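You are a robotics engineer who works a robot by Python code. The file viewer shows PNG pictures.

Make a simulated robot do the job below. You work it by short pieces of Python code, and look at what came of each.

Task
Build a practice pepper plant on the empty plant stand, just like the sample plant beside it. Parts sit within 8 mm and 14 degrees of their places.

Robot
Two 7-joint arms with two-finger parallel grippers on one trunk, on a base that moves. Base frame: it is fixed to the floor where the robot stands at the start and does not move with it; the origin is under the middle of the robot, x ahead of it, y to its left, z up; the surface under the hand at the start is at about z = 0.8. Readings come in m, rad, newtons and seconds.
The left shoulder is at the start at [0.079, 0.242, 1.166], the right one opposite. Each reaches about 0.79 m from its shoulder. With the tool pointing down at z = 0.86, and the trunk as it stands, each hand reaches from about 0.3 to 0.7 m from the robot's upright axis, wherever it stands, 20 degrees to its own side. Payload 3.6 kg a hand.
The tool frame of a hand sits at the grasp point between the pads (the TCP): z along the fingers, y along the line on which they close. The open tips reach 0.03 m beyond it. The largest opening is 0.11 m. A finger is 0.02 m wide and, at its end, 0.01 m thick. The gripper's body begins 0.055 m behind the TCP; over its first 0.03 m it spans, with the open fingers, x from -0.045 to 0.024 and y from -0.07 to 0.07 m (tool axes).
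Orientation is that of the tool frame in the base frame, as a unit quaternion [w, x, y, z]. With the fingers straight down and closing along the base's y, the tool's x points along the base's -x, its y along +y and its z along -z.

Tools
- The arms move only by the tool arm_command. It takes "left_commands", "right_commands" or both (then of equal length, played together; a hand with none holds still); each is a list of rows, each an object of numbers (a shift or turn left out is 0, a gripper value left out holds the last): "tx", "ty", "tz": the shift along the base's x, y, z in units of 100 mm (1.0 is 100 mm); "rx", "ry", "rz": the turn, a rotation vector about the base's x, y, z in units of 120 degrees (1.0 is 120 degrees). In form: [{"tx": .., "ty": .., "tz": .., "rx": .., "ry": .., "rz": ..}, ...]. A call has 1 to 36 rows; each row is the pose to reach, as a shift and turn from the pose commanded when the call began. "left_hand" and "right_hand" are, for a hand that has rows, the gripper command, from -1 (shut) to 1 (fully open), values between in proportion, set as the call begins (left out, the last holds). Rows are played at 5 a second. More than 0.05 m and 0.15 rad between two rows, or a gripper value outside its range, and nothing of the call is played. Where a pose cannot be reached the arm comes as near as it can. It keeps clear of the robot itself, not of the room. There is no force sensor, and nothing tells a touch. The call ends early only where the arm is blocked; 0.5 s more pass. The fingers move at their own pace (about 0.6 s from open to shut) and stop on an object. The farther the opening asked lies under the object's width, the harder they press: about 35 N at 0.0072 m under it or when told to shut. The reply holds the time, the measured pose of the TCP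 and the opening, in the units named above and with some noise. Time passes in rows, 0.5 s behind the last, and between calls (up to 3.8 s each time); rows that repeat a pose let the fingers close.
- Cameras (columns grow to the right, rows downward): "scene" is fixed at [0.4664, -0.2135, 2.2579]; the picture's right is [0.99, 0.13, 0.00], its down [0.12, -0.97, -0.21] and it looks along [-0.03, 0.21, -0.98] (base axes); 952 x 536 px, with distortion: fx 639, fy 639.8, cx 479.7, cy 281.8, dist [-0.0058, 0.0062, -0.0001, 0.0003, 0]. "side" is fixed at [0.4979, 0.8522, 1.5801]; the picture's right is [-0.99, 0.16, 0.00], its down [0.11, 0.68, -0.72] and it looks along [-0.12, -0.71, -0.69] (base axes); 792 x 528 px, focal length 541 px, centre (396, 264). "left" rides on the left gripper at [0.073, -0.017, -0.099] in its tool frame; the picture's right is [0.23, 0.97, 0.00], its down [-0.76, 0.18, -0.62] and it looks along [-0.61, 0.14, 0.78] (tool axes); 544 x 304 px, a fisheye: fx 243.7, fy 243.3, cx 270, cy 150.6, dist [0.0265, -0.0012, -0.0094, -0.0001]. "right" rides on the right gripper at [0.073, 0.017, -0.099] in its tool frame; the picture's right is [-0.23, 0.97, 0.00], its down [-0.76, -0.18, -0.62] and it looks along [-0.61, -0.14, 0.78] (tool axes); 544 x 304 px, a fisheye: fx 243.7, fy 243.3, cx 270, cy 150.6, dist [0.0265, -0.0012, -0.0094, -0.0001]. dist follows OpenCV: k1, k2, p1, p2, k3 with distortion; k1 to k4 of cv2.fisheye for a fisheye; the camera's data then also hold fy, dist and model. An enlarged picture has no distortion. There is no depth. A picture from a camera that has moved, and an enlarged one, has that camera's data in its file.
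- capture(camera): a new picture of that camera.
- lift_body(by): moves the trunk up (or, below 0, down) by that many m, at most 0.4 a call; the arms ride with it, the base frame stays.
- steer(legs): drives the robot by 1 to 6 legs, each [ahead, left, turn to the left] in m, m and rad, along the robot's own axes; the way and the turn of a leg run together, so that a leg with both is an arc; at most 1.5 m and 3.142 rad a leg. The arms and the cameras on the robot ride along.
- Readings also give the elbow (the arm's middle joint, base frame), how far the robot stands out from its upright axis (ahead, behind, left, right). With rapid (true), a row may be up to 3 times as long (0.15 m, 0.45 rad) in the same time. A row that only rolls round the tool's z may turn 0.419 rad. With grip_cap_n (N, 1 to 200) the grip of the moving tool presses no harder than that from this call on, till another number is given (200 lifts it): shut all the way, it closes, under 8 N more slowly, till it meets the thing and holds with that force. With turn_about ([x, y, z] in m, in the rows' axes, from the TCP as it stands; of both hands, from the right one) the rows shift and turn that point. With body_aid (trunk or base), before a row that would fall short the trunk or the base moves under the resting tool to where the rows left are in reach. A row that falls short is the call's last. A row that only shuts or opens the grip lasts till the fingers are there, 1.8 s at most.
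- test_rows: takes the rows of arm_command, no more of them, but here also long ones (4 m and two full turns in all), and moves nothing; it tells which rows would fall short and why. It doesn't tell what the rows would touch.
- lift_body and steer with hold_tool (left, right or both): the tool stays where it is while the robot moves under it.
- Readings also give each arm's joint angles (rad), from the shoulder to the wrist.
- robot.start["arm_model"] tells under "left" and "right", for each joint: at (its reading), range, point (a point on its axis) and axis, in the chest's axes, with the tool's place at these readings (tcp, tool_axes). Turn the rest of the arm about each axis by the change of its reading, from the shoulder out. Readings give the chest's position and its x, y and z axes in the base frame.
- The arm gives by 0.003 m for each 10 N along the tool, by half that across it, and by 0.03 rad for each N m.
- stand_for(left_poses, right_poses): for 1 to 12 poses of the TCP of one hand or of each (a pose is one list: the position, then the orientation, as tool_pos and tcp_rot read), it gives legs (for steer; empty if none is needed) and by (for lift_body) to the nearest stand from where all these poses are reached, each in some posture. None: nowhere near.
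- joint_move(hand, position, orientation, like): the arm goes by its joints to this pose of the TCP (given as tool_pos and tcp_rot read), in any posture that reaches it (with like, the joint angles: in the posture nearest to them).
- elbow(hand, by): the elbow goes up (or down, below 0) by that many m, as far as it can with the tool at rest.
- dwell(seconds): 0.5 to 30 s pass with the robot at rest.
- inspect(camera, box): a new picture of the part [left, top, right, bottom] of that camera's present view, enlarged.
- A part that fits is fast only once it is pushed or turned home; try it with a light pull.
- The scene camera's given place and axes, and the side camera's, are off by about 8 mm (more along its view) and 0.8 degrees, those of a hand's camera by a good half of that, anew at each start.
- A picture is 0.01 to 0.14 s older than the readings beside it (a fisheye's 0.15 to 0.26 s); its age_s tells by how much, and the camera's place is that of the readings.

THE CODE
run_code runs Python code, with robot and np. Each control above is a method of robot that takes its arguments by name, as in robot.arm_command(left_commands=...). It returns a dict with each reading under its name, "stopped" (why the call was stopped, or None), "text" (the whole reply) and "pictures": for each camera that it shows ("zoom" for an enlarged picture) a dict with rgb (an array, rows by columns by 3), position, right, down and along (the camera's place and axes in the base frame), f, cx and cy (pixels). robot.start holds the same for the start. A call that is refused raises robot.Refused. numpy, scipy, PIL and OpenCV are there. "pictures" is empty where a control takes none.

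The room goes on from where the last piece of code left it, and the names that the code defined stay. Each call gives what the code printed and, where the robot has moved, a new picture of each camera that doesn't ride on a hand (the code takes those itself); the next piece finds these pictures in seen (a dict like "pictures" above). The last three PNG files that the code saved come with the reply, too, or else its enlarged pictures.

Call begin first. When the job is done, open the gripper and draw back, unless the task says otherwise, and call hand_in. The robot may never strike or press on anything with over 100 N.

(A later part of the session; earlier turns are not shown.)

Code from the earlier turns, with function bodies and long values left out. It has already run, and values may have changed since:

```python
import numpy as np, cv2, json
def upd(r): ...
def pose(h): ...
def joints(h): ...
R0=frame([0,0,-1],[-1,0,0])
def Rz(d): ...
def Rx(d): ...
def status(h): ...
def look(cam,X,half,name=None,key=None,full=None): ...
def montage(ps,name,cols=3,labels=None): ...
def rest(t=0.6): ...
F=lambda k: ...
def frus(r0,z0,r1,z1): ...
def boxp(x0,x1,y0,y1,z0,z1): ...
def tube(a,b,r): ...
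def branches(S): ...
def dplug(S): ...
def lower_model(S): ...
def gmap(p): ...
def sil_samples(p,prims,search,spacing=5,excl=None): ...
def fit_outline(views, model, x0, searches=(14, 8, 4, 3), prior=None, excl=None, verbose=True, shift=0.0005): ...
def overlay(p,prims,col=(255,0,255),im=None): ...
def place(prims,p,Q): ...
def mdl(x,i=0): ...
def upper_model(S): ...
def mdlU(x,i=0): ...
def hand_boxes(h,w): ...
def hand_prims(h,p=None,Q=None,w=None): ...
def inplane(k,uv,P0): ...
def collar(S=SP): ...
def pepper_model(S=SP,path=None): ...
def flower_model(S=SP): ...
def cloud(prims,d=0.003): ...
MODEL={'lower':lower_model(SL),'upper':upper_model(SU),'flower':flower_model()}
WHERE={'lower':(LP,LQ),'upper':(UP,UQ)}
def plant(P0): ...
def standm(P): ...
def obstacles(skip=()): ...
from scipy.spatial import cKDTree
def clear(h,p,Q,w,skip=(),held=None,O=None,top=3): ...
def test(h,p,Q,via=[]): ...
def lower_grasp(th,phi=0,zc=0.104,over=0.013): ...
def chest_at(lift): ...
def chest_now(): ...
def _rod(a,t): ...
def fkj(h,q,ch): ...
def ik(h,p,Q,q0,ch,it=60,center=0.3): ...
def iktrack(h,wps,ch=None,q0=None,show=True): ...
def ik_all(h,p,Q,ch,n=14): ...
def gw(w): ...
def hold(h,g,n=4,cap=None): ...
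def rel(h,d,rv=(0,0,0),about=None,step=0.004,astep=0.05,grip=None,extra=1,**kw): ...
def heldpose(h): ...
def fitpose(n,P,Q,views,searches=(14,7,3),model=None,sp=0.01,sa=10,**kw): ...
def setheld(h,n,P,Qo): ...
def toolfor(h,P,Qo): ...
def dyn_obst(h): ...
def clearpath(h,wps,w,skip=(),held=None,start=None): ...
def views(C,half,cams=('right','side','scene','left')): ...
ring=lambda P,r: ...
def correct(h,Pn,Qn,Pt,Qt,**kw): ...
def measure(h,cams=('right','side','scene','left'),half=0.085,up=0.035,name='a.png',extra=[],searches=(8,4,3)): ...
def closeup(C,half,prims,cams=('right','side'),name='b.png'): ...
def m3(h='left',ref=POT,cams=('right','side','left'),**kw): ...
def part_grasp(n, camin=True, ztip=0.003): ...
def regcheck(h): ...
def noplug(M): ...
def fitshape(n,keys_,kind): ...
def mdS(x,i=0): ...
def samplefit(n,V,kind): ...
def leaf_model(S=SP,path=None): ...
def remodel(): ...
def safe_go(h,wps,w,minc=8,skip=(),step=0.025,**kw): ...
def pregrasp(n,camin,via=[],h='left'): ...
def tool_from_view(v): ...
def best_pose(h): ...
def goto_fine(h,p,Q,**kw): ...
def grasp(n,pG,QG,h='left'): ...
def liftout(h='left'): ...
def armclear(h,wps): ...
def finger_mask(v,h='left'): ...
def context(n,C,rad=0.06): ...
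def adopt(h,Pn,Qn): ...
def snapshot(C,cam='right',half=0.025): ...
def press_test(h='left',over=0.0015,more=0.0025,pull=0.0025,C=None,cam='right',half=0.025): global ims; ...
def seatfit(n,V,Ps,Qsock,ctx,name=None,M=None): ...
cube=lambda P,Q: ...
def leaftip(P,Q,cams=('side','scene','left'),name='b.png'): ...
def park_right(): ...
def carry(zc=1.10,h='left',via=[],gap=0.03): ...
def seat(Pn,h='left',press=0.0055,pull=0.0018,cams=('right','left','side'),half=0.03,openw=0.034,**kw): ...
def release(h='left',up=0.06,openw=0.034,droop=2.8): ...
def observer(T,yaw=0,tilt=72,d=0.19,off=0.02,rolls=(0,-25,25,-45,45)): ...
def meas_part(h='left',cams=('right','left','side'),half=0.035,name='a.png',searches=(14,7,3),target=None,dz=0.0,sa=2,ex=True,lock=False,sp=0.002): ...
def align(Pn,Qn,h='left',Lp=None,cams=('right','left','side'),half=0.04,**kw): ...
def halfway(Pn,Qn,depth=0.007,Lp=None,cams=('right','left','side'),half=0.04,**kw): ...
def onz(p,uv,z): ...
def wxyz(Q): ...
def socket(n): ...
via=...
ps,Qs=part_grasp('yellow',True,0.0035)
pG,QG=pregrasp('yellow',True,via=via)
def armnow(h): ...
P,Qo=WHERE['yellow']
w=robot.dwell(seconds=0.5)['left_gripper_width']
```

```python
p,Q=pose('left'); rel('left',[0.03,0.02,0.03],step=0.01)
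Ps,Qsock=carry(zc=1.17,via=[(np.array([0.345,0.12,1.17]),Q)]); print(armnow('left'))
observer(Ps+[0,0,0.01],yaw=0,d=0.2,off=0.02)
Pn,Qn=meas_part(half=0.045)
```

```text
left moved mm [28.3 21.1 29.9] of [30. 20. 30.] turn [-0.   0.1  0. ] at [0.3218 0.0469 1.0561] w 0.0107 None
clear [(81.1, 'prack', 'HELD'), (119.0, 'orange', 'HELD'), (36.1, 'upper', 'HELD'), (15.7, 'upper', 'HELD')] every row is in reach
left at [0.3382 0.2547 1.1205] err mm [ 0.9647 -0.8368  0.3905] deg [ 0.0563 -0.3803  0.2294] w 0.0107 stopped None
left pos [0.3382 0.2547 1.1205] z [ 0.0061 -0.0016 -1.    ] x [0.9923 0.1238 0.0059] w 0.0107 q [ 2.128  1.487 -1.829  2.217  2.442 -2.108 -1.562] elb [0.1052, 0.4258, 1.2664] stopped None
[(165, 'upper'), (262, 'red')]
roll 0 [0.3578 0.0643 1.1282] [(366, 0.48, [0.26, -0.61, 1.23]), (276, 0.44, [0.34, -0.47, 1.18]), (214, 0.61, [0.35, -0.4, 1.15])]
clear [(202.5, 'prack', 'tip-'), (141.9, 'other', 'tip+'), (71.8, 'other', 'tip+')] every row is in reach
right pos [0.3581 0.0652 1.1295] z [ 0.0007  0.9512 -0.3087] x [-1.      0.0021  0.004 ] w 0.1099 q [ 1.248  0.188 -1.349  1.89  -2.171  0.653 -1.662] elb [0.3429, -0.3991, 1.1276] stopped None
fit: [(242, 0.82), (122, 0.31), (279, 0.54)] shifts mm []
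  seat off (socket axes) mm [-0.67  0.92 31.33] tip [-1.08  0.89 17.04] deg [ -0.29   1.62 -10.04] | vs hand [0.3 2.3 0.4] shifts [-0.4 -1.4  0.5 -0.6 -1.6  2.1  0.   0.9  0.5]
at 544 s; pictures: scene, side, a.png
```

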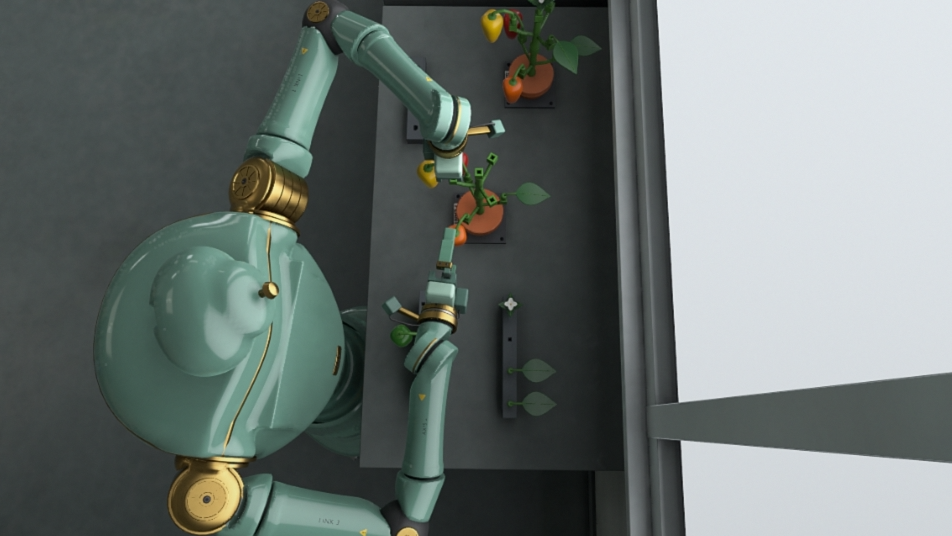

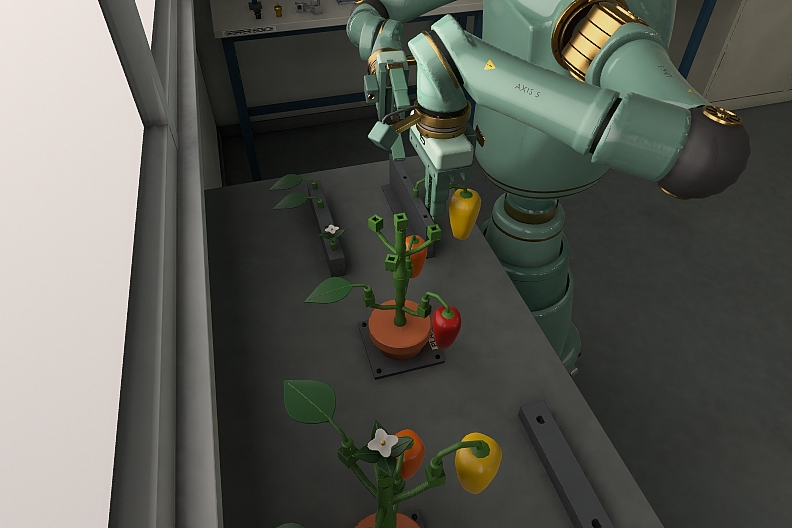

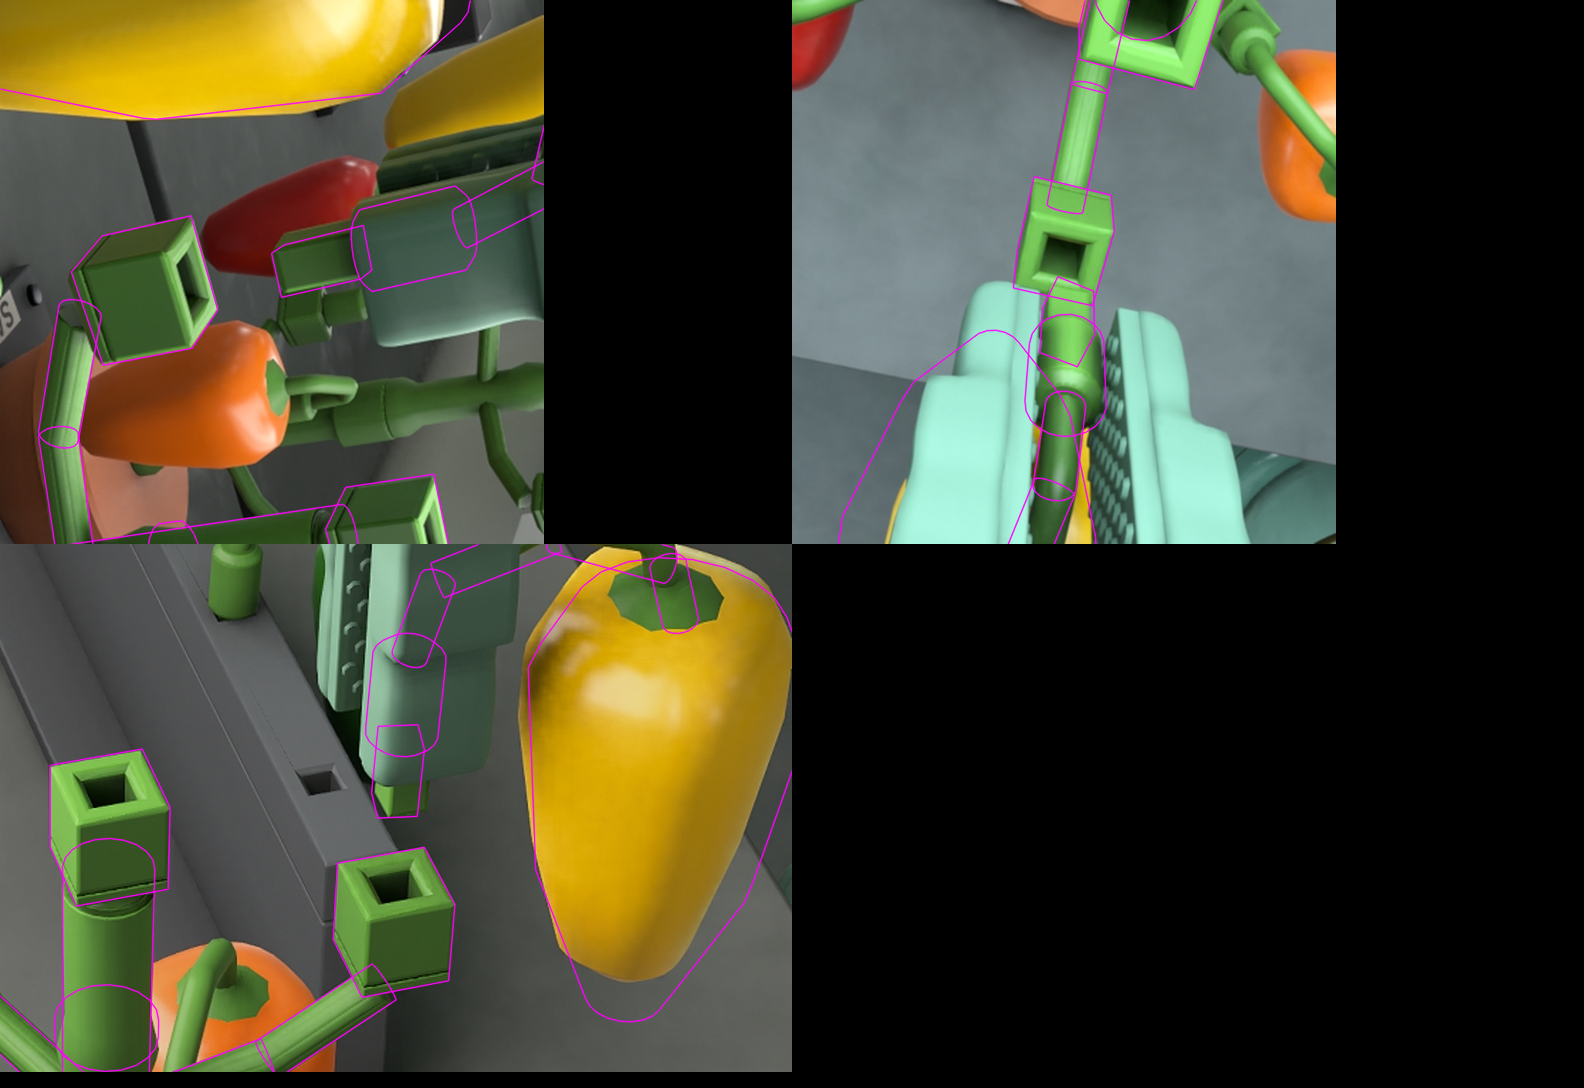

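```python
print([w for v,w in MODEL['yellow']])
P,Qo=heldpose('left')
V=views(P+Qo.apply([0.025,0,0.015]),0.05,('right','side','scene'))+[F(look('left',P+Qo.apply([0.01,0,0.02]),0.03))]
ims=[overlay(v,place(MODEL['yellow'],Pn,Qn),(255,0,0),overlay(v,place(MODEL['yellow'],Pn,Qo),(255,0,255))) for v in V]
montage(ims,'a.png',2)
```

```text
[1, 1, 0.7, 0.7, 0.7, 0.7, 0]
at 544 s; pictures: a.png
```

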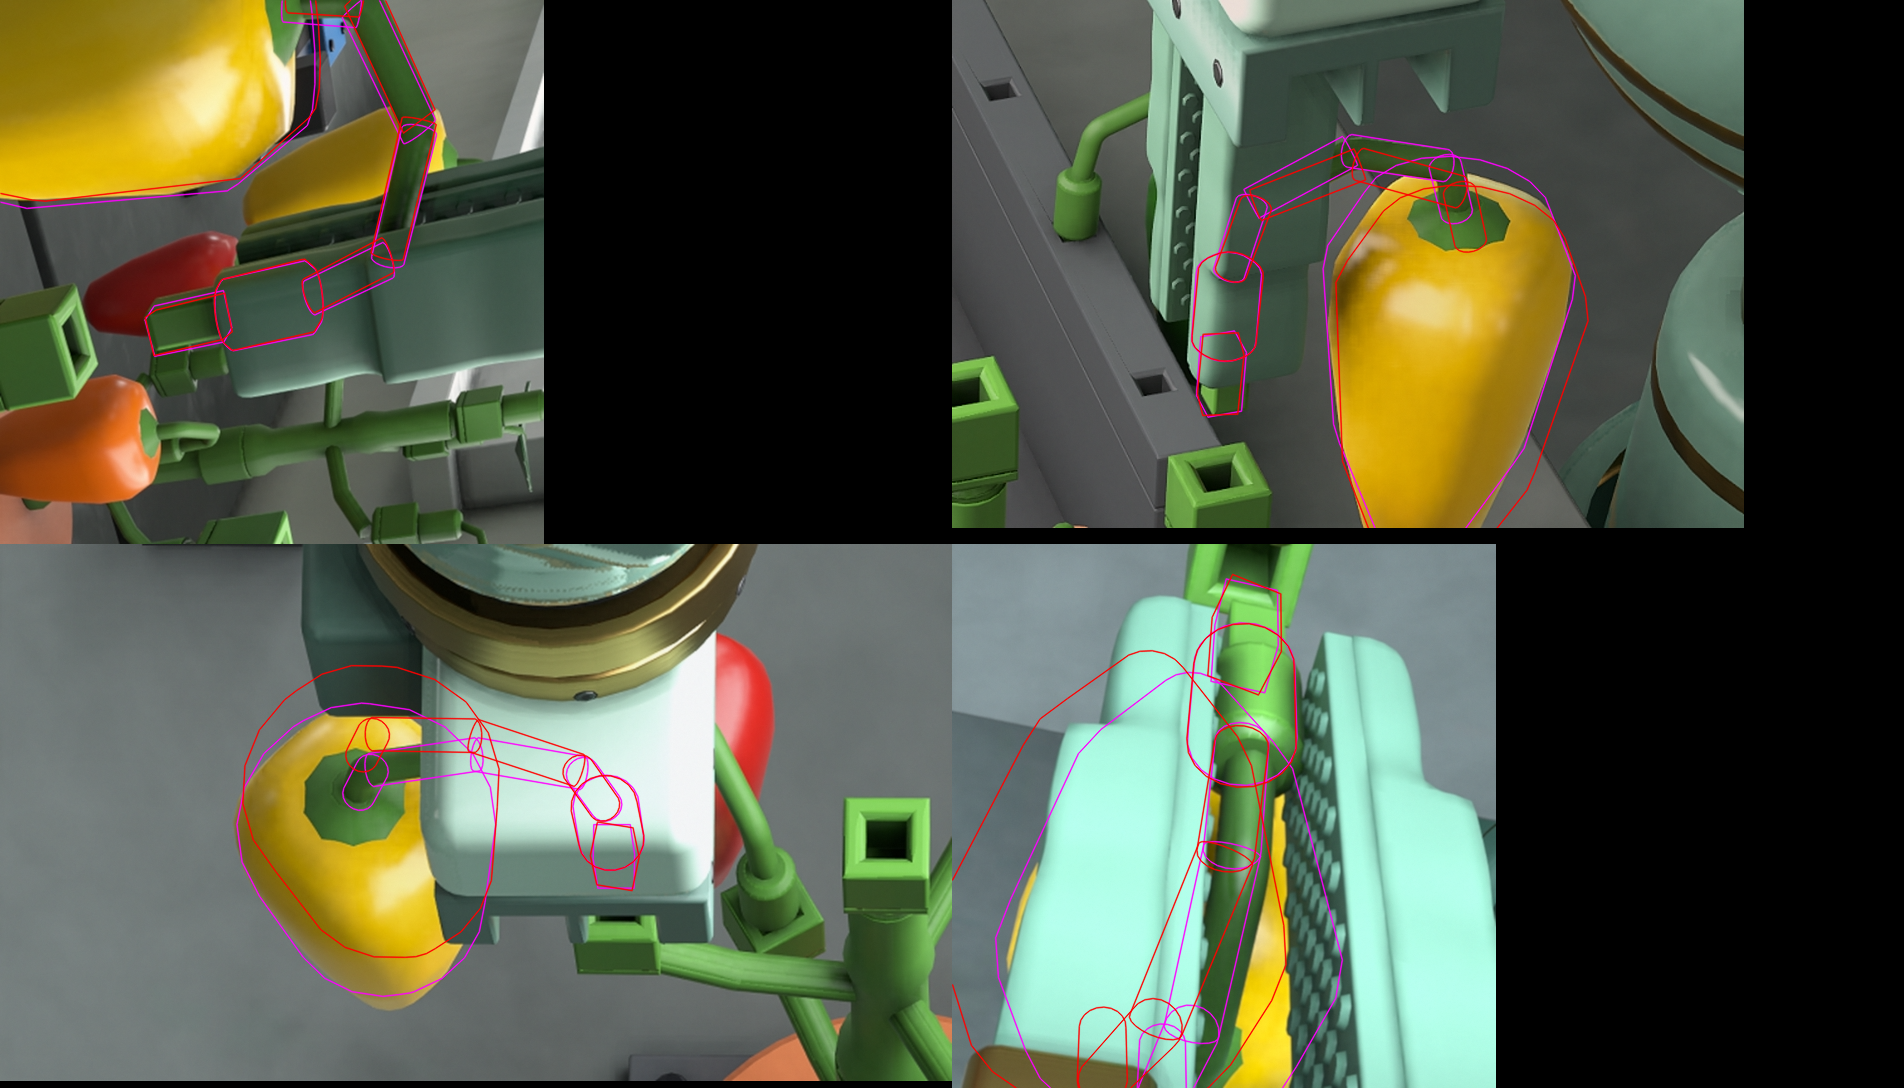

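```python
Pn,Qn=meas_part(cams=('right','left','side','scene'),half=0.062,dz=0.01,sa=0.3,searches=(8,5,3))
```

```text
fit: [(286, 0.74), (122, 0.43), (243, 0.48), (115, 0.22)] shifts mm []
  seat off (socket axes) mm [-0.32  0.61 31.47] tip [-0.32  0.58 17.17] deg [-0.12 -0.03  0.15] | vs hand [-0.   2.6  0.6] shifts [-0.4 -1.3  0.4 -1.  -1.8  0.7  0.   0.5  0.3 -0.2 -0.1 -0.1]
at 544 s; pictures: a.png
```

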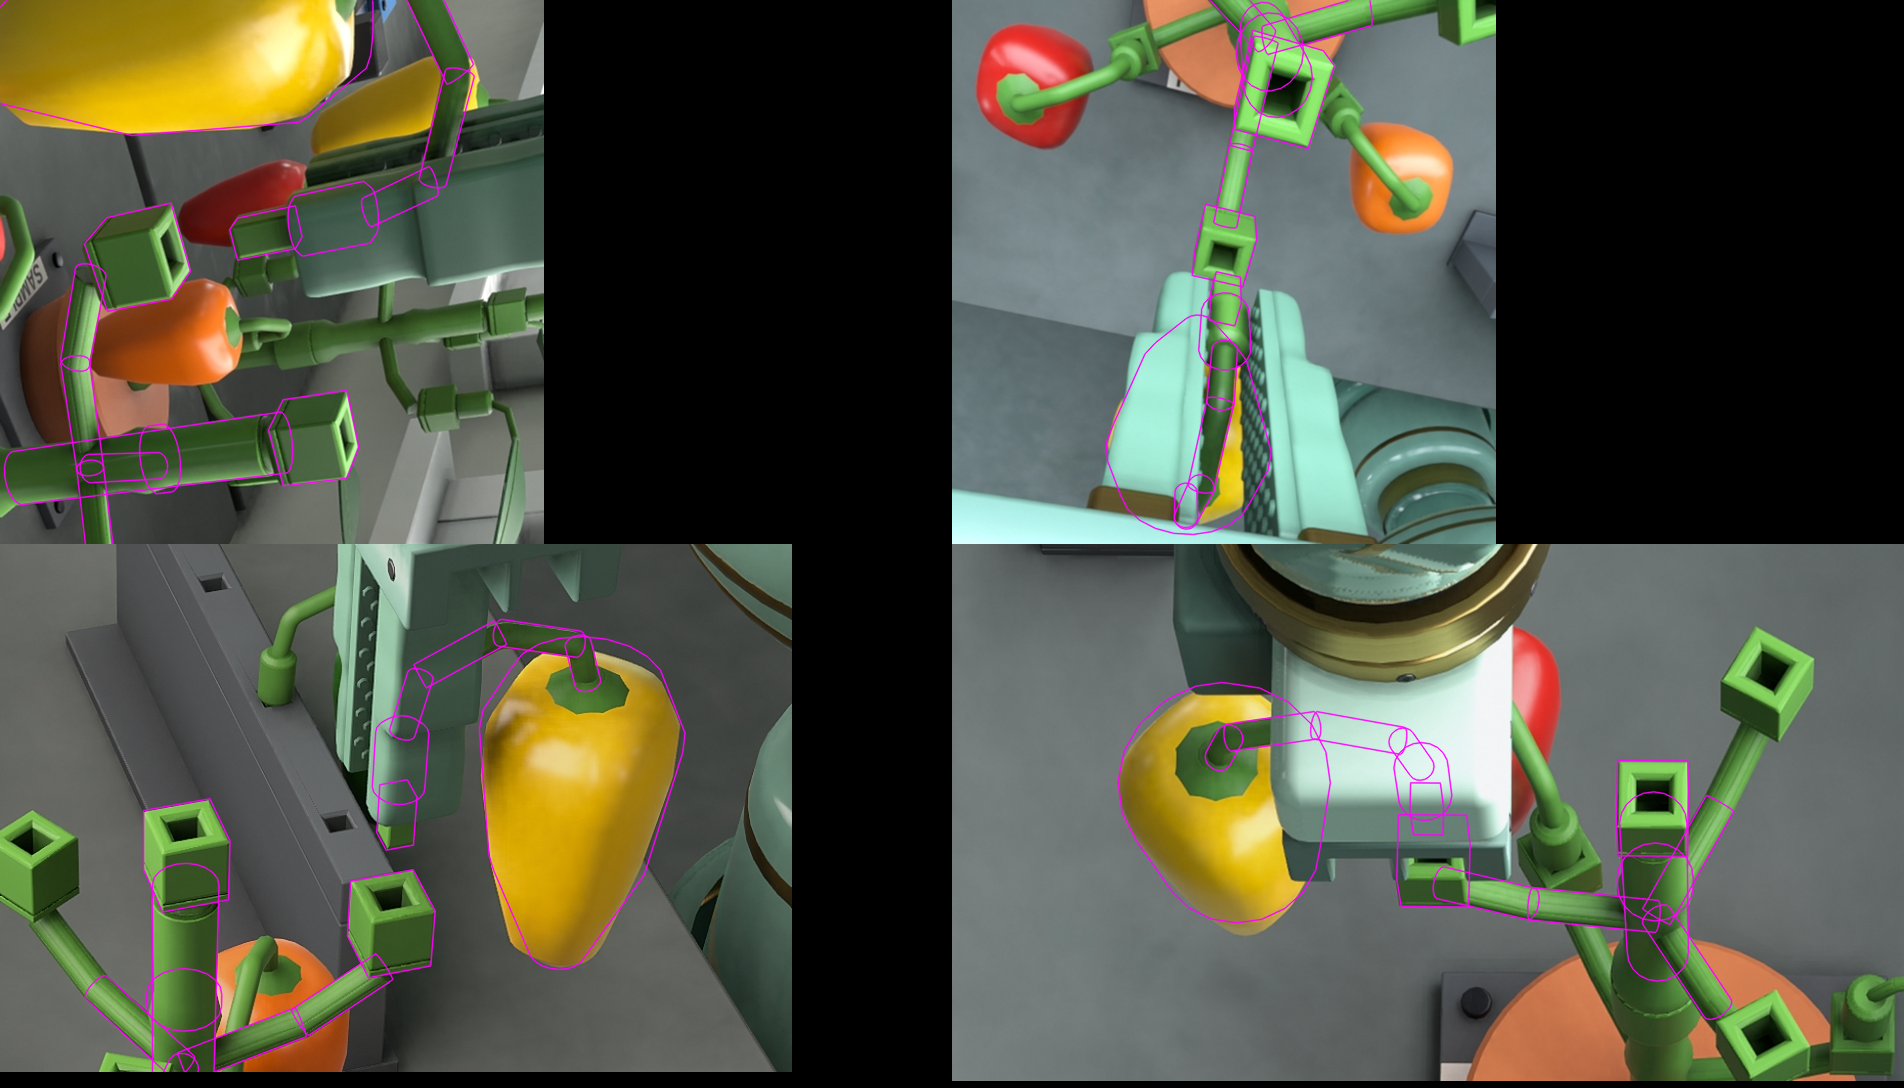

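```python
Pn,Qn=halfway(Pn,Qn)
```

```text
in hand mm [-0.5  0.1 32.4]
left moved mm [ -1.4   1.6 -14.1] of [ -0.2   0.5 -13.7] turn [-0.2 -0.  -0.5] at [0.3371 0.2562 1.1065] w 0.0107 None
fit: [(196, 0.65), (126, 0.54), (253, 0.49)] shifts mm []
  seat off (socket axes) mm [-0.6  -0.43 17.27] tip [-0.56 -0.4   2.97] deg [ 0.13 -0.18 -0.28] | vs hand [ 1.6  0.  -1.8] shifts [-0.5 -0.7  0.  -1.6 -0.   1.8  0.   1.   0.5]
left moved mm [  0.9  -1.5 -10.4] of [ -0.2  -0.2 -10. ] turn [0. 0. 0.] at [0.3382 0.2546 1.0962] w 0.0107 None
fit: [(208, 0.59), (104, 0.35), (253, 0.45)] shifts mm []
  seat off (socket axes) mm [-0.02  0.19  6.69] tip [-0.01  0.23 -7.61] deg [ 0.16 -0.04 -0.31] | vs hand [ 1.1  1.5 -0.4] shifts [-0.6 -0.8  0.1 -1.1 -1.5  0.4 -0.   0.9  0.4]
at 548 s; pictures: scene, side, a.png, b.png
```

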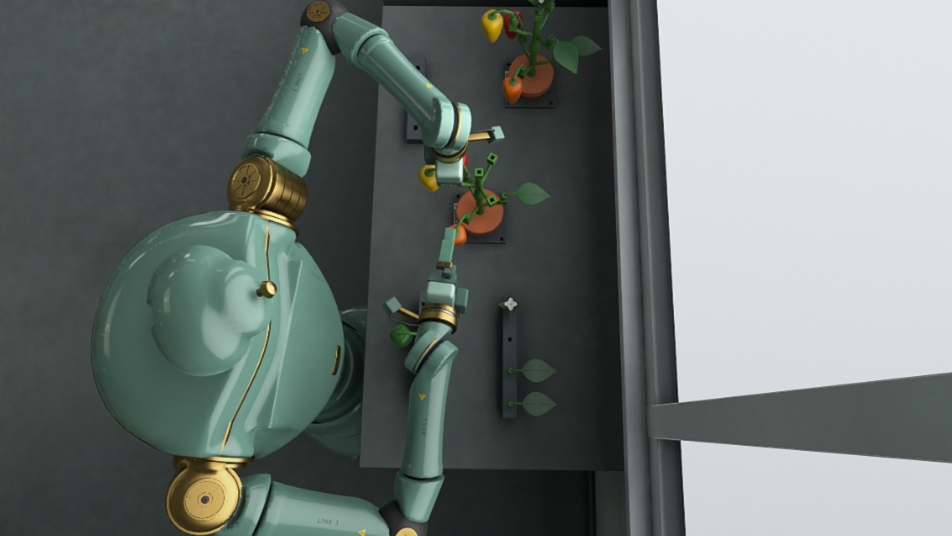

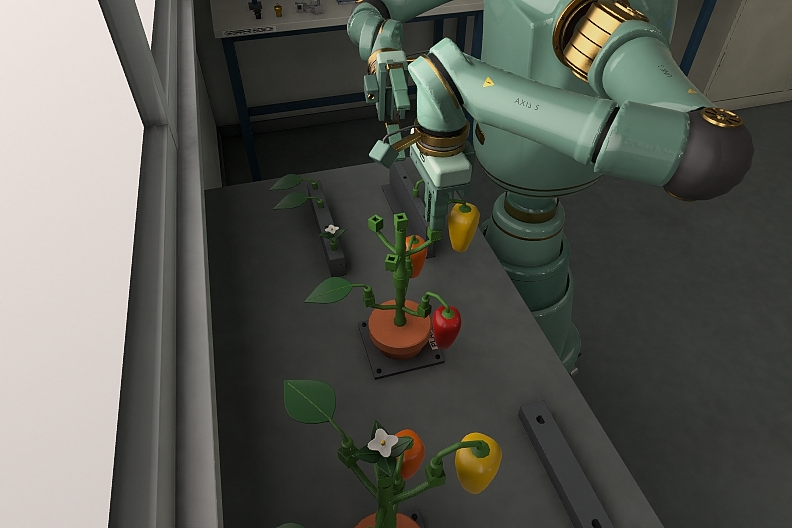

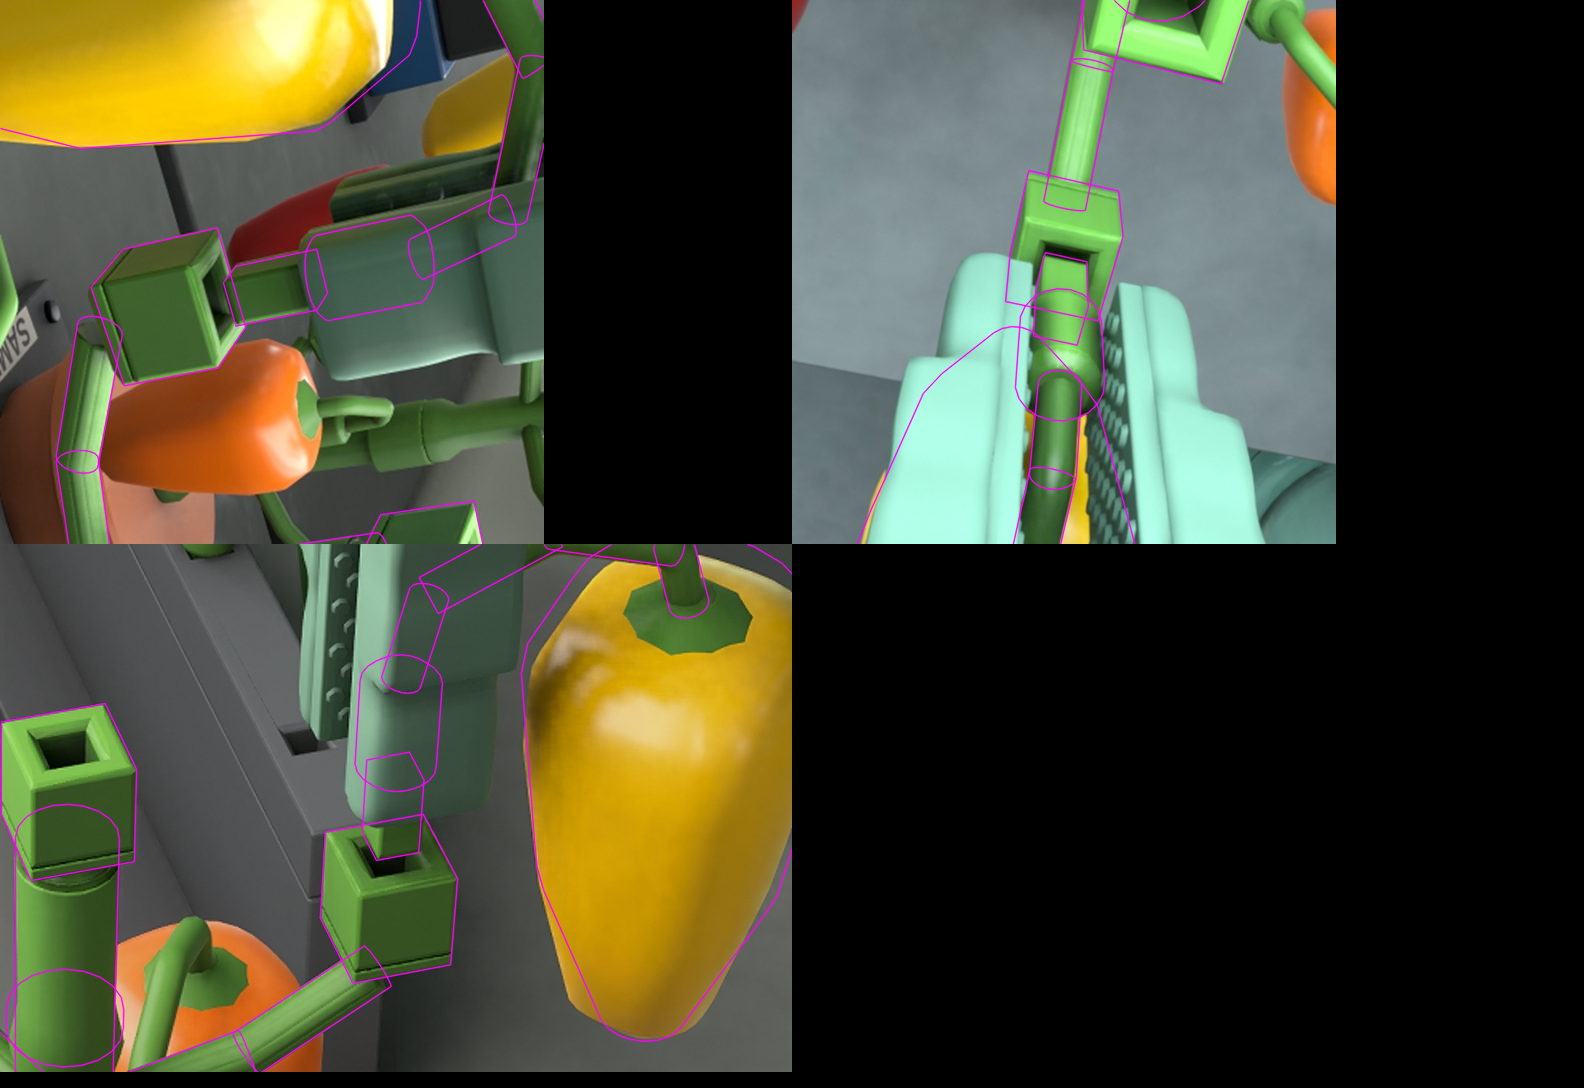

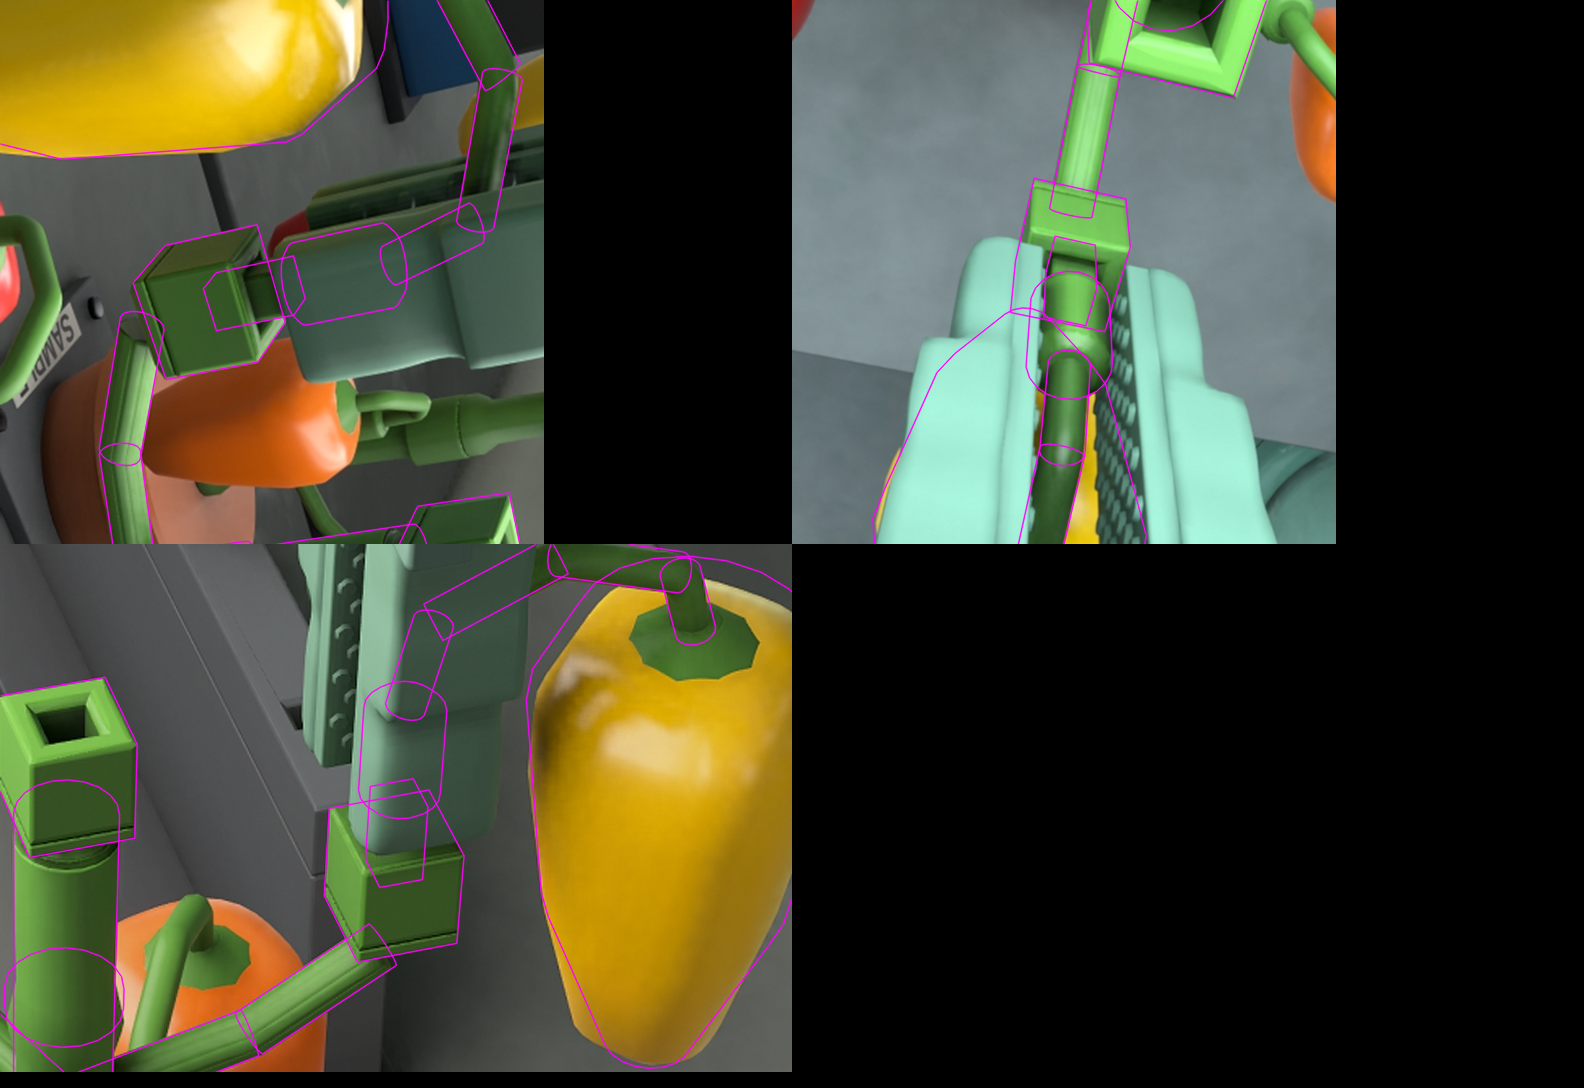

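```python
Pa,Qa=seat(Pn,half=0.04,lock=True,press=0.005)
print('seat dz mm',(Pa[2]-Ps[2])*1000)
if abs(Pa[2]-Ps[2])<0.0015: release()
```

```text
left moved mm [ 0.1  0.3 -6.7] of [ 0.   0.  -6.7] turn [0.1 0.  0.1] at [0.3382 0.2549 1.0895] w 0.0107 None
left moved mm [-0.4  0.  -0.2] of [ 0.  0. -5.] turn [ 0.  -0.1  0. ] at [0.3378 0.2549 1.0893] w 0.0107 None
pressed
fit: [(155, 0.55), (1, 0.08), (262, 0.45)] shifts mm []
  seat off (socket axes) mm [ 0.44  1.99 -0.09] tip [  0.4    1.99 -14.39] deg [ 0.02  0.16 -0.15] | vs hand [ 0.2  0.3 -0.3] shifts [ 0.2  0.3  0.8 -0.2 -0.3  0.3 -0.3  0.6  0.2]
left moved mm [ 1.2 -0.2  1.1] of [0.  0.  6.8] turn [-0.2  0.2 -0. ] at [0.339  0.2547 1.0904] w 0.0107 None
pulled
fit: [(173, 0.58), (100, 0.29), (251, 0.45)] shifts mm []
  seat off (socket axes) mm [-0.29  0.17  1.57] tip [ -0.28   0.2  -12.73] deg [ 0.13 -0.07 -0.18] | vs hand [-0.2  1.2 -1.1] shifts [-1.1 -0.7  0.5  0.2 -1.2  1.1  0.   0.8  0.3]
rise mm 1.65
left moved mm [-0.6 -1.3 -0.9] of [ 0.   0.  -5.8] turn [0.2 0.  0.1] at [0.3385 0.2534 1.0894] w 0.0107 None
left moved mm [0.  0.2 0.1] of [0.  0.  3.5] turn [-0.2 -0.  -0.1] at [0.3385 0.2536 1.0895] w 0.0107 None
seat dz mm -0.08049954113786839
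left width 0.0338 pos [0.3378, 0.2545, 1.0887] None
left moved mm [ 2.  -1.5 59.9] of [ 0.  0. 60.] turn [ 0.1 -0.1  0.1] at [0.3398 0.253  1.1486] w 0.0338 None
fit: [(125, 0.9), (289, 0.44), (117, 0.33)] shifts mm []
yellow seat off mm [0.52 0.28 0.6 ] deg [-0.37  0.61 -3.9 ] shifts [ 0.6 -0.1 -0.7  0.1  1.3  0.8 -1.4 -0.9  0.9]
at 561 s; pictures: scene, side, b.png, a.png
```

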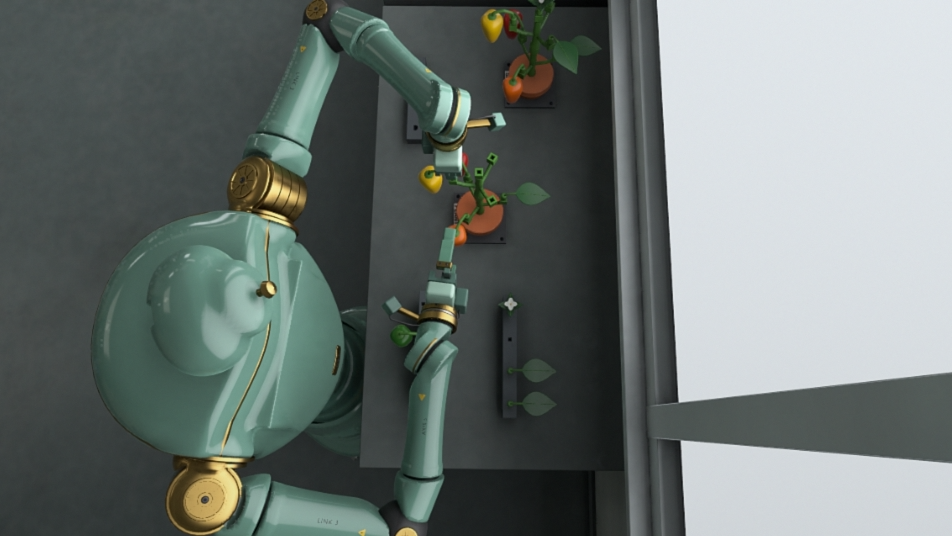

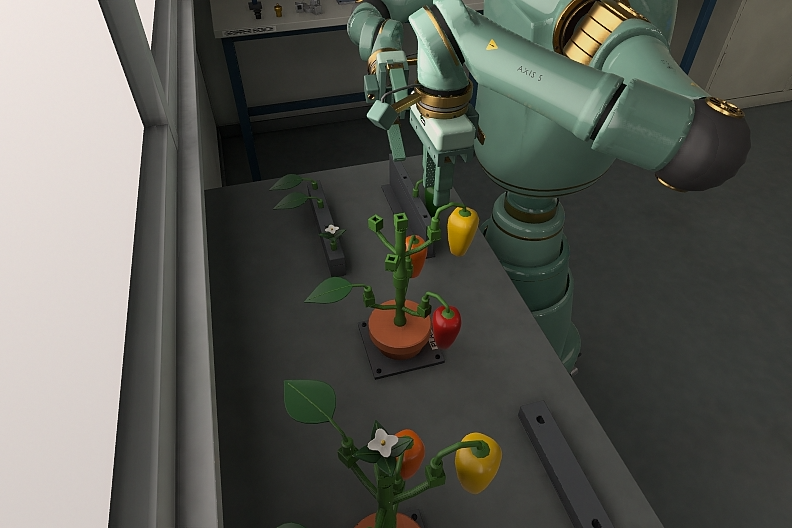

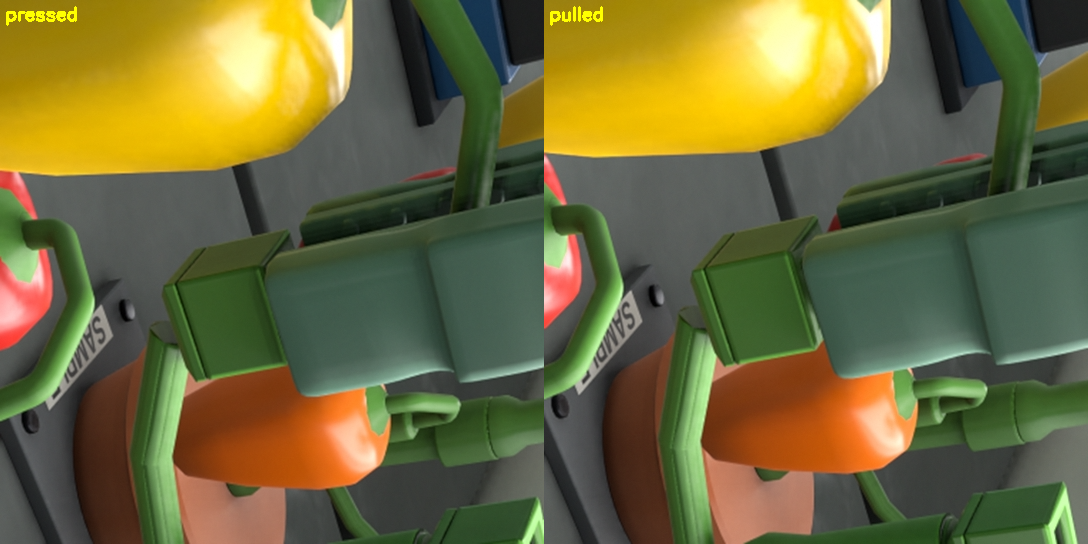

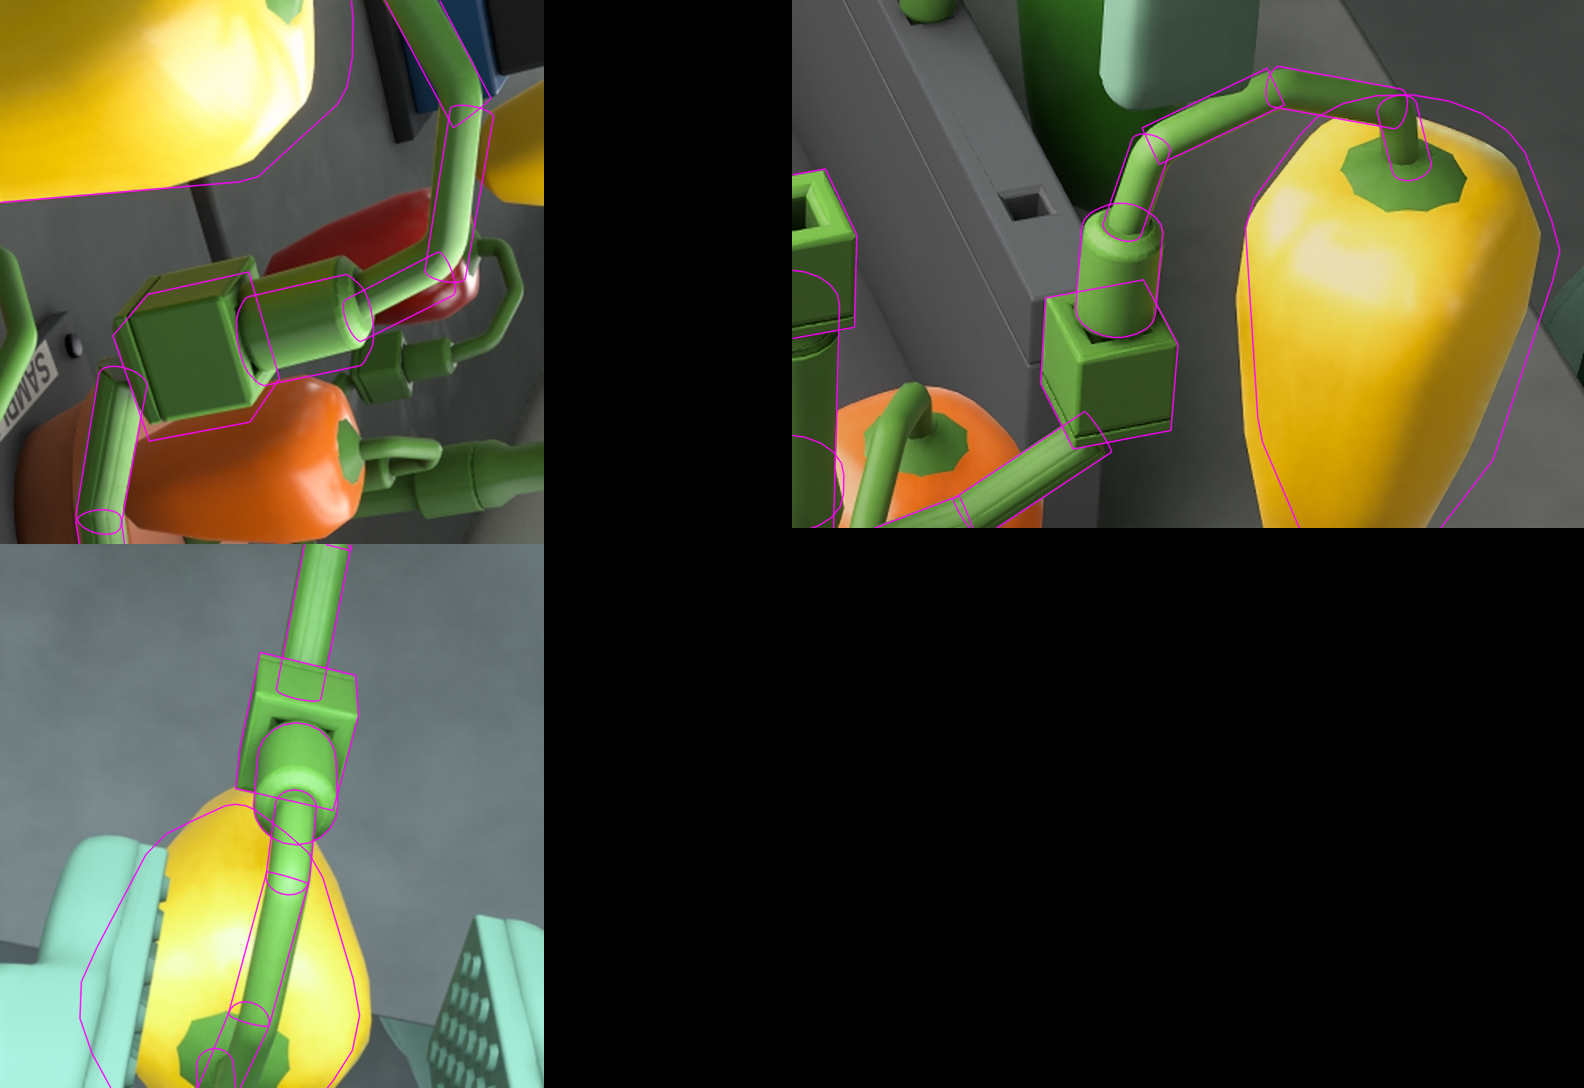

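```python
park_right()
P,Qo=WHERE['leaf2']; ps,Qs=part_grasp('leaf2',False,0.0035); pG=P+Qo.apply(ps); QG=Qo*Qs
p,Q=pose('left')
wps=[(np.array([0.35,0.25,1.19]),Q),(np.array([0.42,0.10,1.19]),Q),(np.array([pG[0],pG[1],1.15]),QG)]
print(armclear('left',wps+[(pG,QG)]))
safe_go('left',wps,0.034,minc=15); status('left'); print(armnow('left'))
```

```text
clear [(81.4, 'other', 'tip+'), (157.1, 'other', 'tip+'), (207.5, 'prack', 'tip-')] every row is in reach
right at [ 0.3992 -0.4978  1.1311] err mm [-0.8  2.2  1.1] deg [ 0.3713  0.0376 -0.0153] w 0.1099 stopped None
[(201, 0.15, [0.13, 0.42, 1.29]), (189, 0.28, [0.25, 0.34, 1.35]), (163, 0.39, [0.36, 0.15, 1.3]), (58, 0.56, [0.34, 0.13, 1.13])]
clear [(37.2, 'yellow', 'tip-'), (67.5, 'yellow', 'tip-'), (135.3, 'upper', 'tip-')] every row is in reach
left at [ 0.5001 -0.0951  1.1501] err mm [-1.48   -0.4748  0.1   ] deg [0.1507 0.3079 0.3765] w 0.0338 stopped None
left pos [ 0.5001 -0.0951  1.1501] z [-0.0539 -0.0032 -0.9985] x [ 0.9913  0.1197 -0.0539] w 0.0338 q [ 1.916  0.208 -1.681  1.325  2.508 -1.951 -1.283] elb [0.3556, 0.1513, 1.3321] stopped None
[(183, 'yellow'), (203, 'upper')]
at 569 s; pictures: scene, side
```

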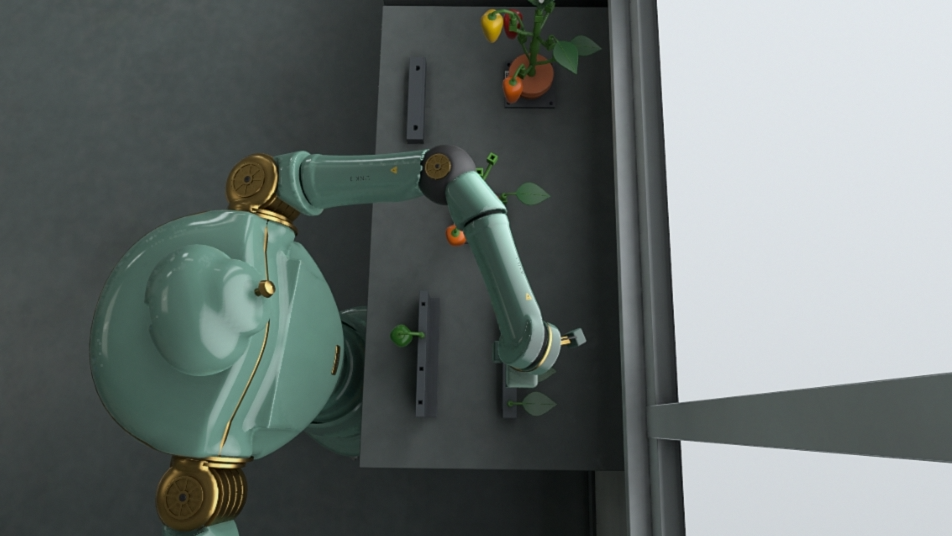

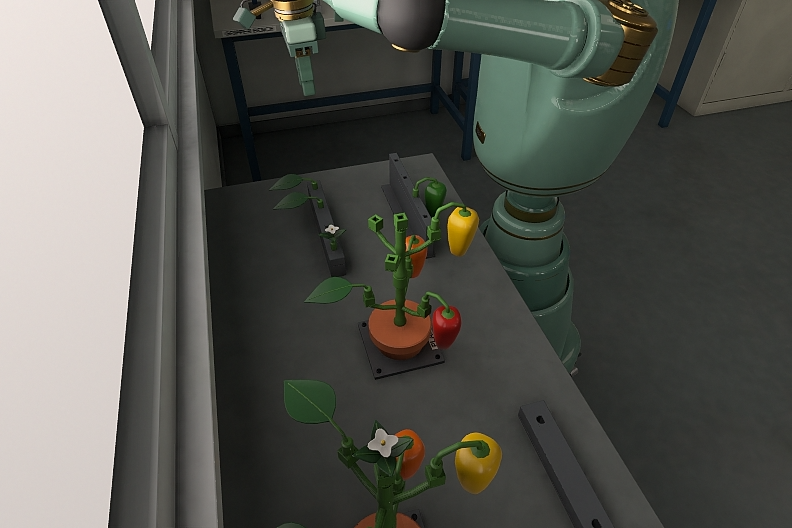

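```python
def descend(h,pG,QG,zs,w=0.034,minarm=55):
    for z in zs:
        safe_go(h,[(np.r_[pG[:2],z],QG)],w,minc=10,quiet=True); a=armnow(h); print(z,a,np.round(LAST[h+'_elbow'],3) if 'LAST' in globals() else '')
        if a[0][0]<minarm+25:
            upd(robot.elbow(hand=h,by=0.05)); a=armnow(h); print('  raised',a)
        assert a[0][0]>minarm
descend('left',pG,QG,(1.07,1.0,0.95))
P,Qo=WHERE['leaf2']; pre=pG+Qo.apply([0,0,0.022])
safe_go('left',[(pre,QG)],0.034,step=0.01); rest(0.7); status('left'); print(armnow('left'))
V=views(P+[0,0,0.015],0.04,('left','side'))
montage([overlay(v,place(noplug(MODEL['leaf2']),P,Qo)+hand_prims('left')[:2]) for v in V],'a.png',2)
```

```text
clear [(157.9, 'leaf2', 'tip-')] every row is in reach
left at [ 0.5036 -0.0929  1.0696] err mm [ 2.02    1.7252 -0.4   ] deg [-0.1832 -0.17   -0.3008] w 0.0338 stopped None
1.07 [(146, 'yellow'), (156, 'upper')] 
clear [(89.2, 'leaf2', 'tip-')] every row is in reach
1.0 [(117, 'yellow'), (121, 'upper')] 
clear [(42.3, 'leaf2', 'tip+')] every row is in reach
0.95 [(99, 'yellow'), (100, 'upper')] 
clear [(13.9, 'leaf2', 'tip+')] every row is in reach
left at [ 0.5029 -0.0945  0.9043] err mm [ 0.2522  0.0036 -1.1337] deg [-0.1878  0.0593  0.0421] w 0.0338 stopped None
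left pos [ 0.5027 -0.0947  0.9047] z [-0.0496 -0.0088 -0.9987] x [ 0.9925  0.1117 -0.0502] w 0.0338 q [ 1.443  0.164 -1.759  1.21   1.946 -1.55  -1.503] elb [0.3558, 0.1376, 1.1794] stopped None
[(87, 'yellow'), (88, 'upper')]
at 575 s; pictures: scene, side, a.png
```

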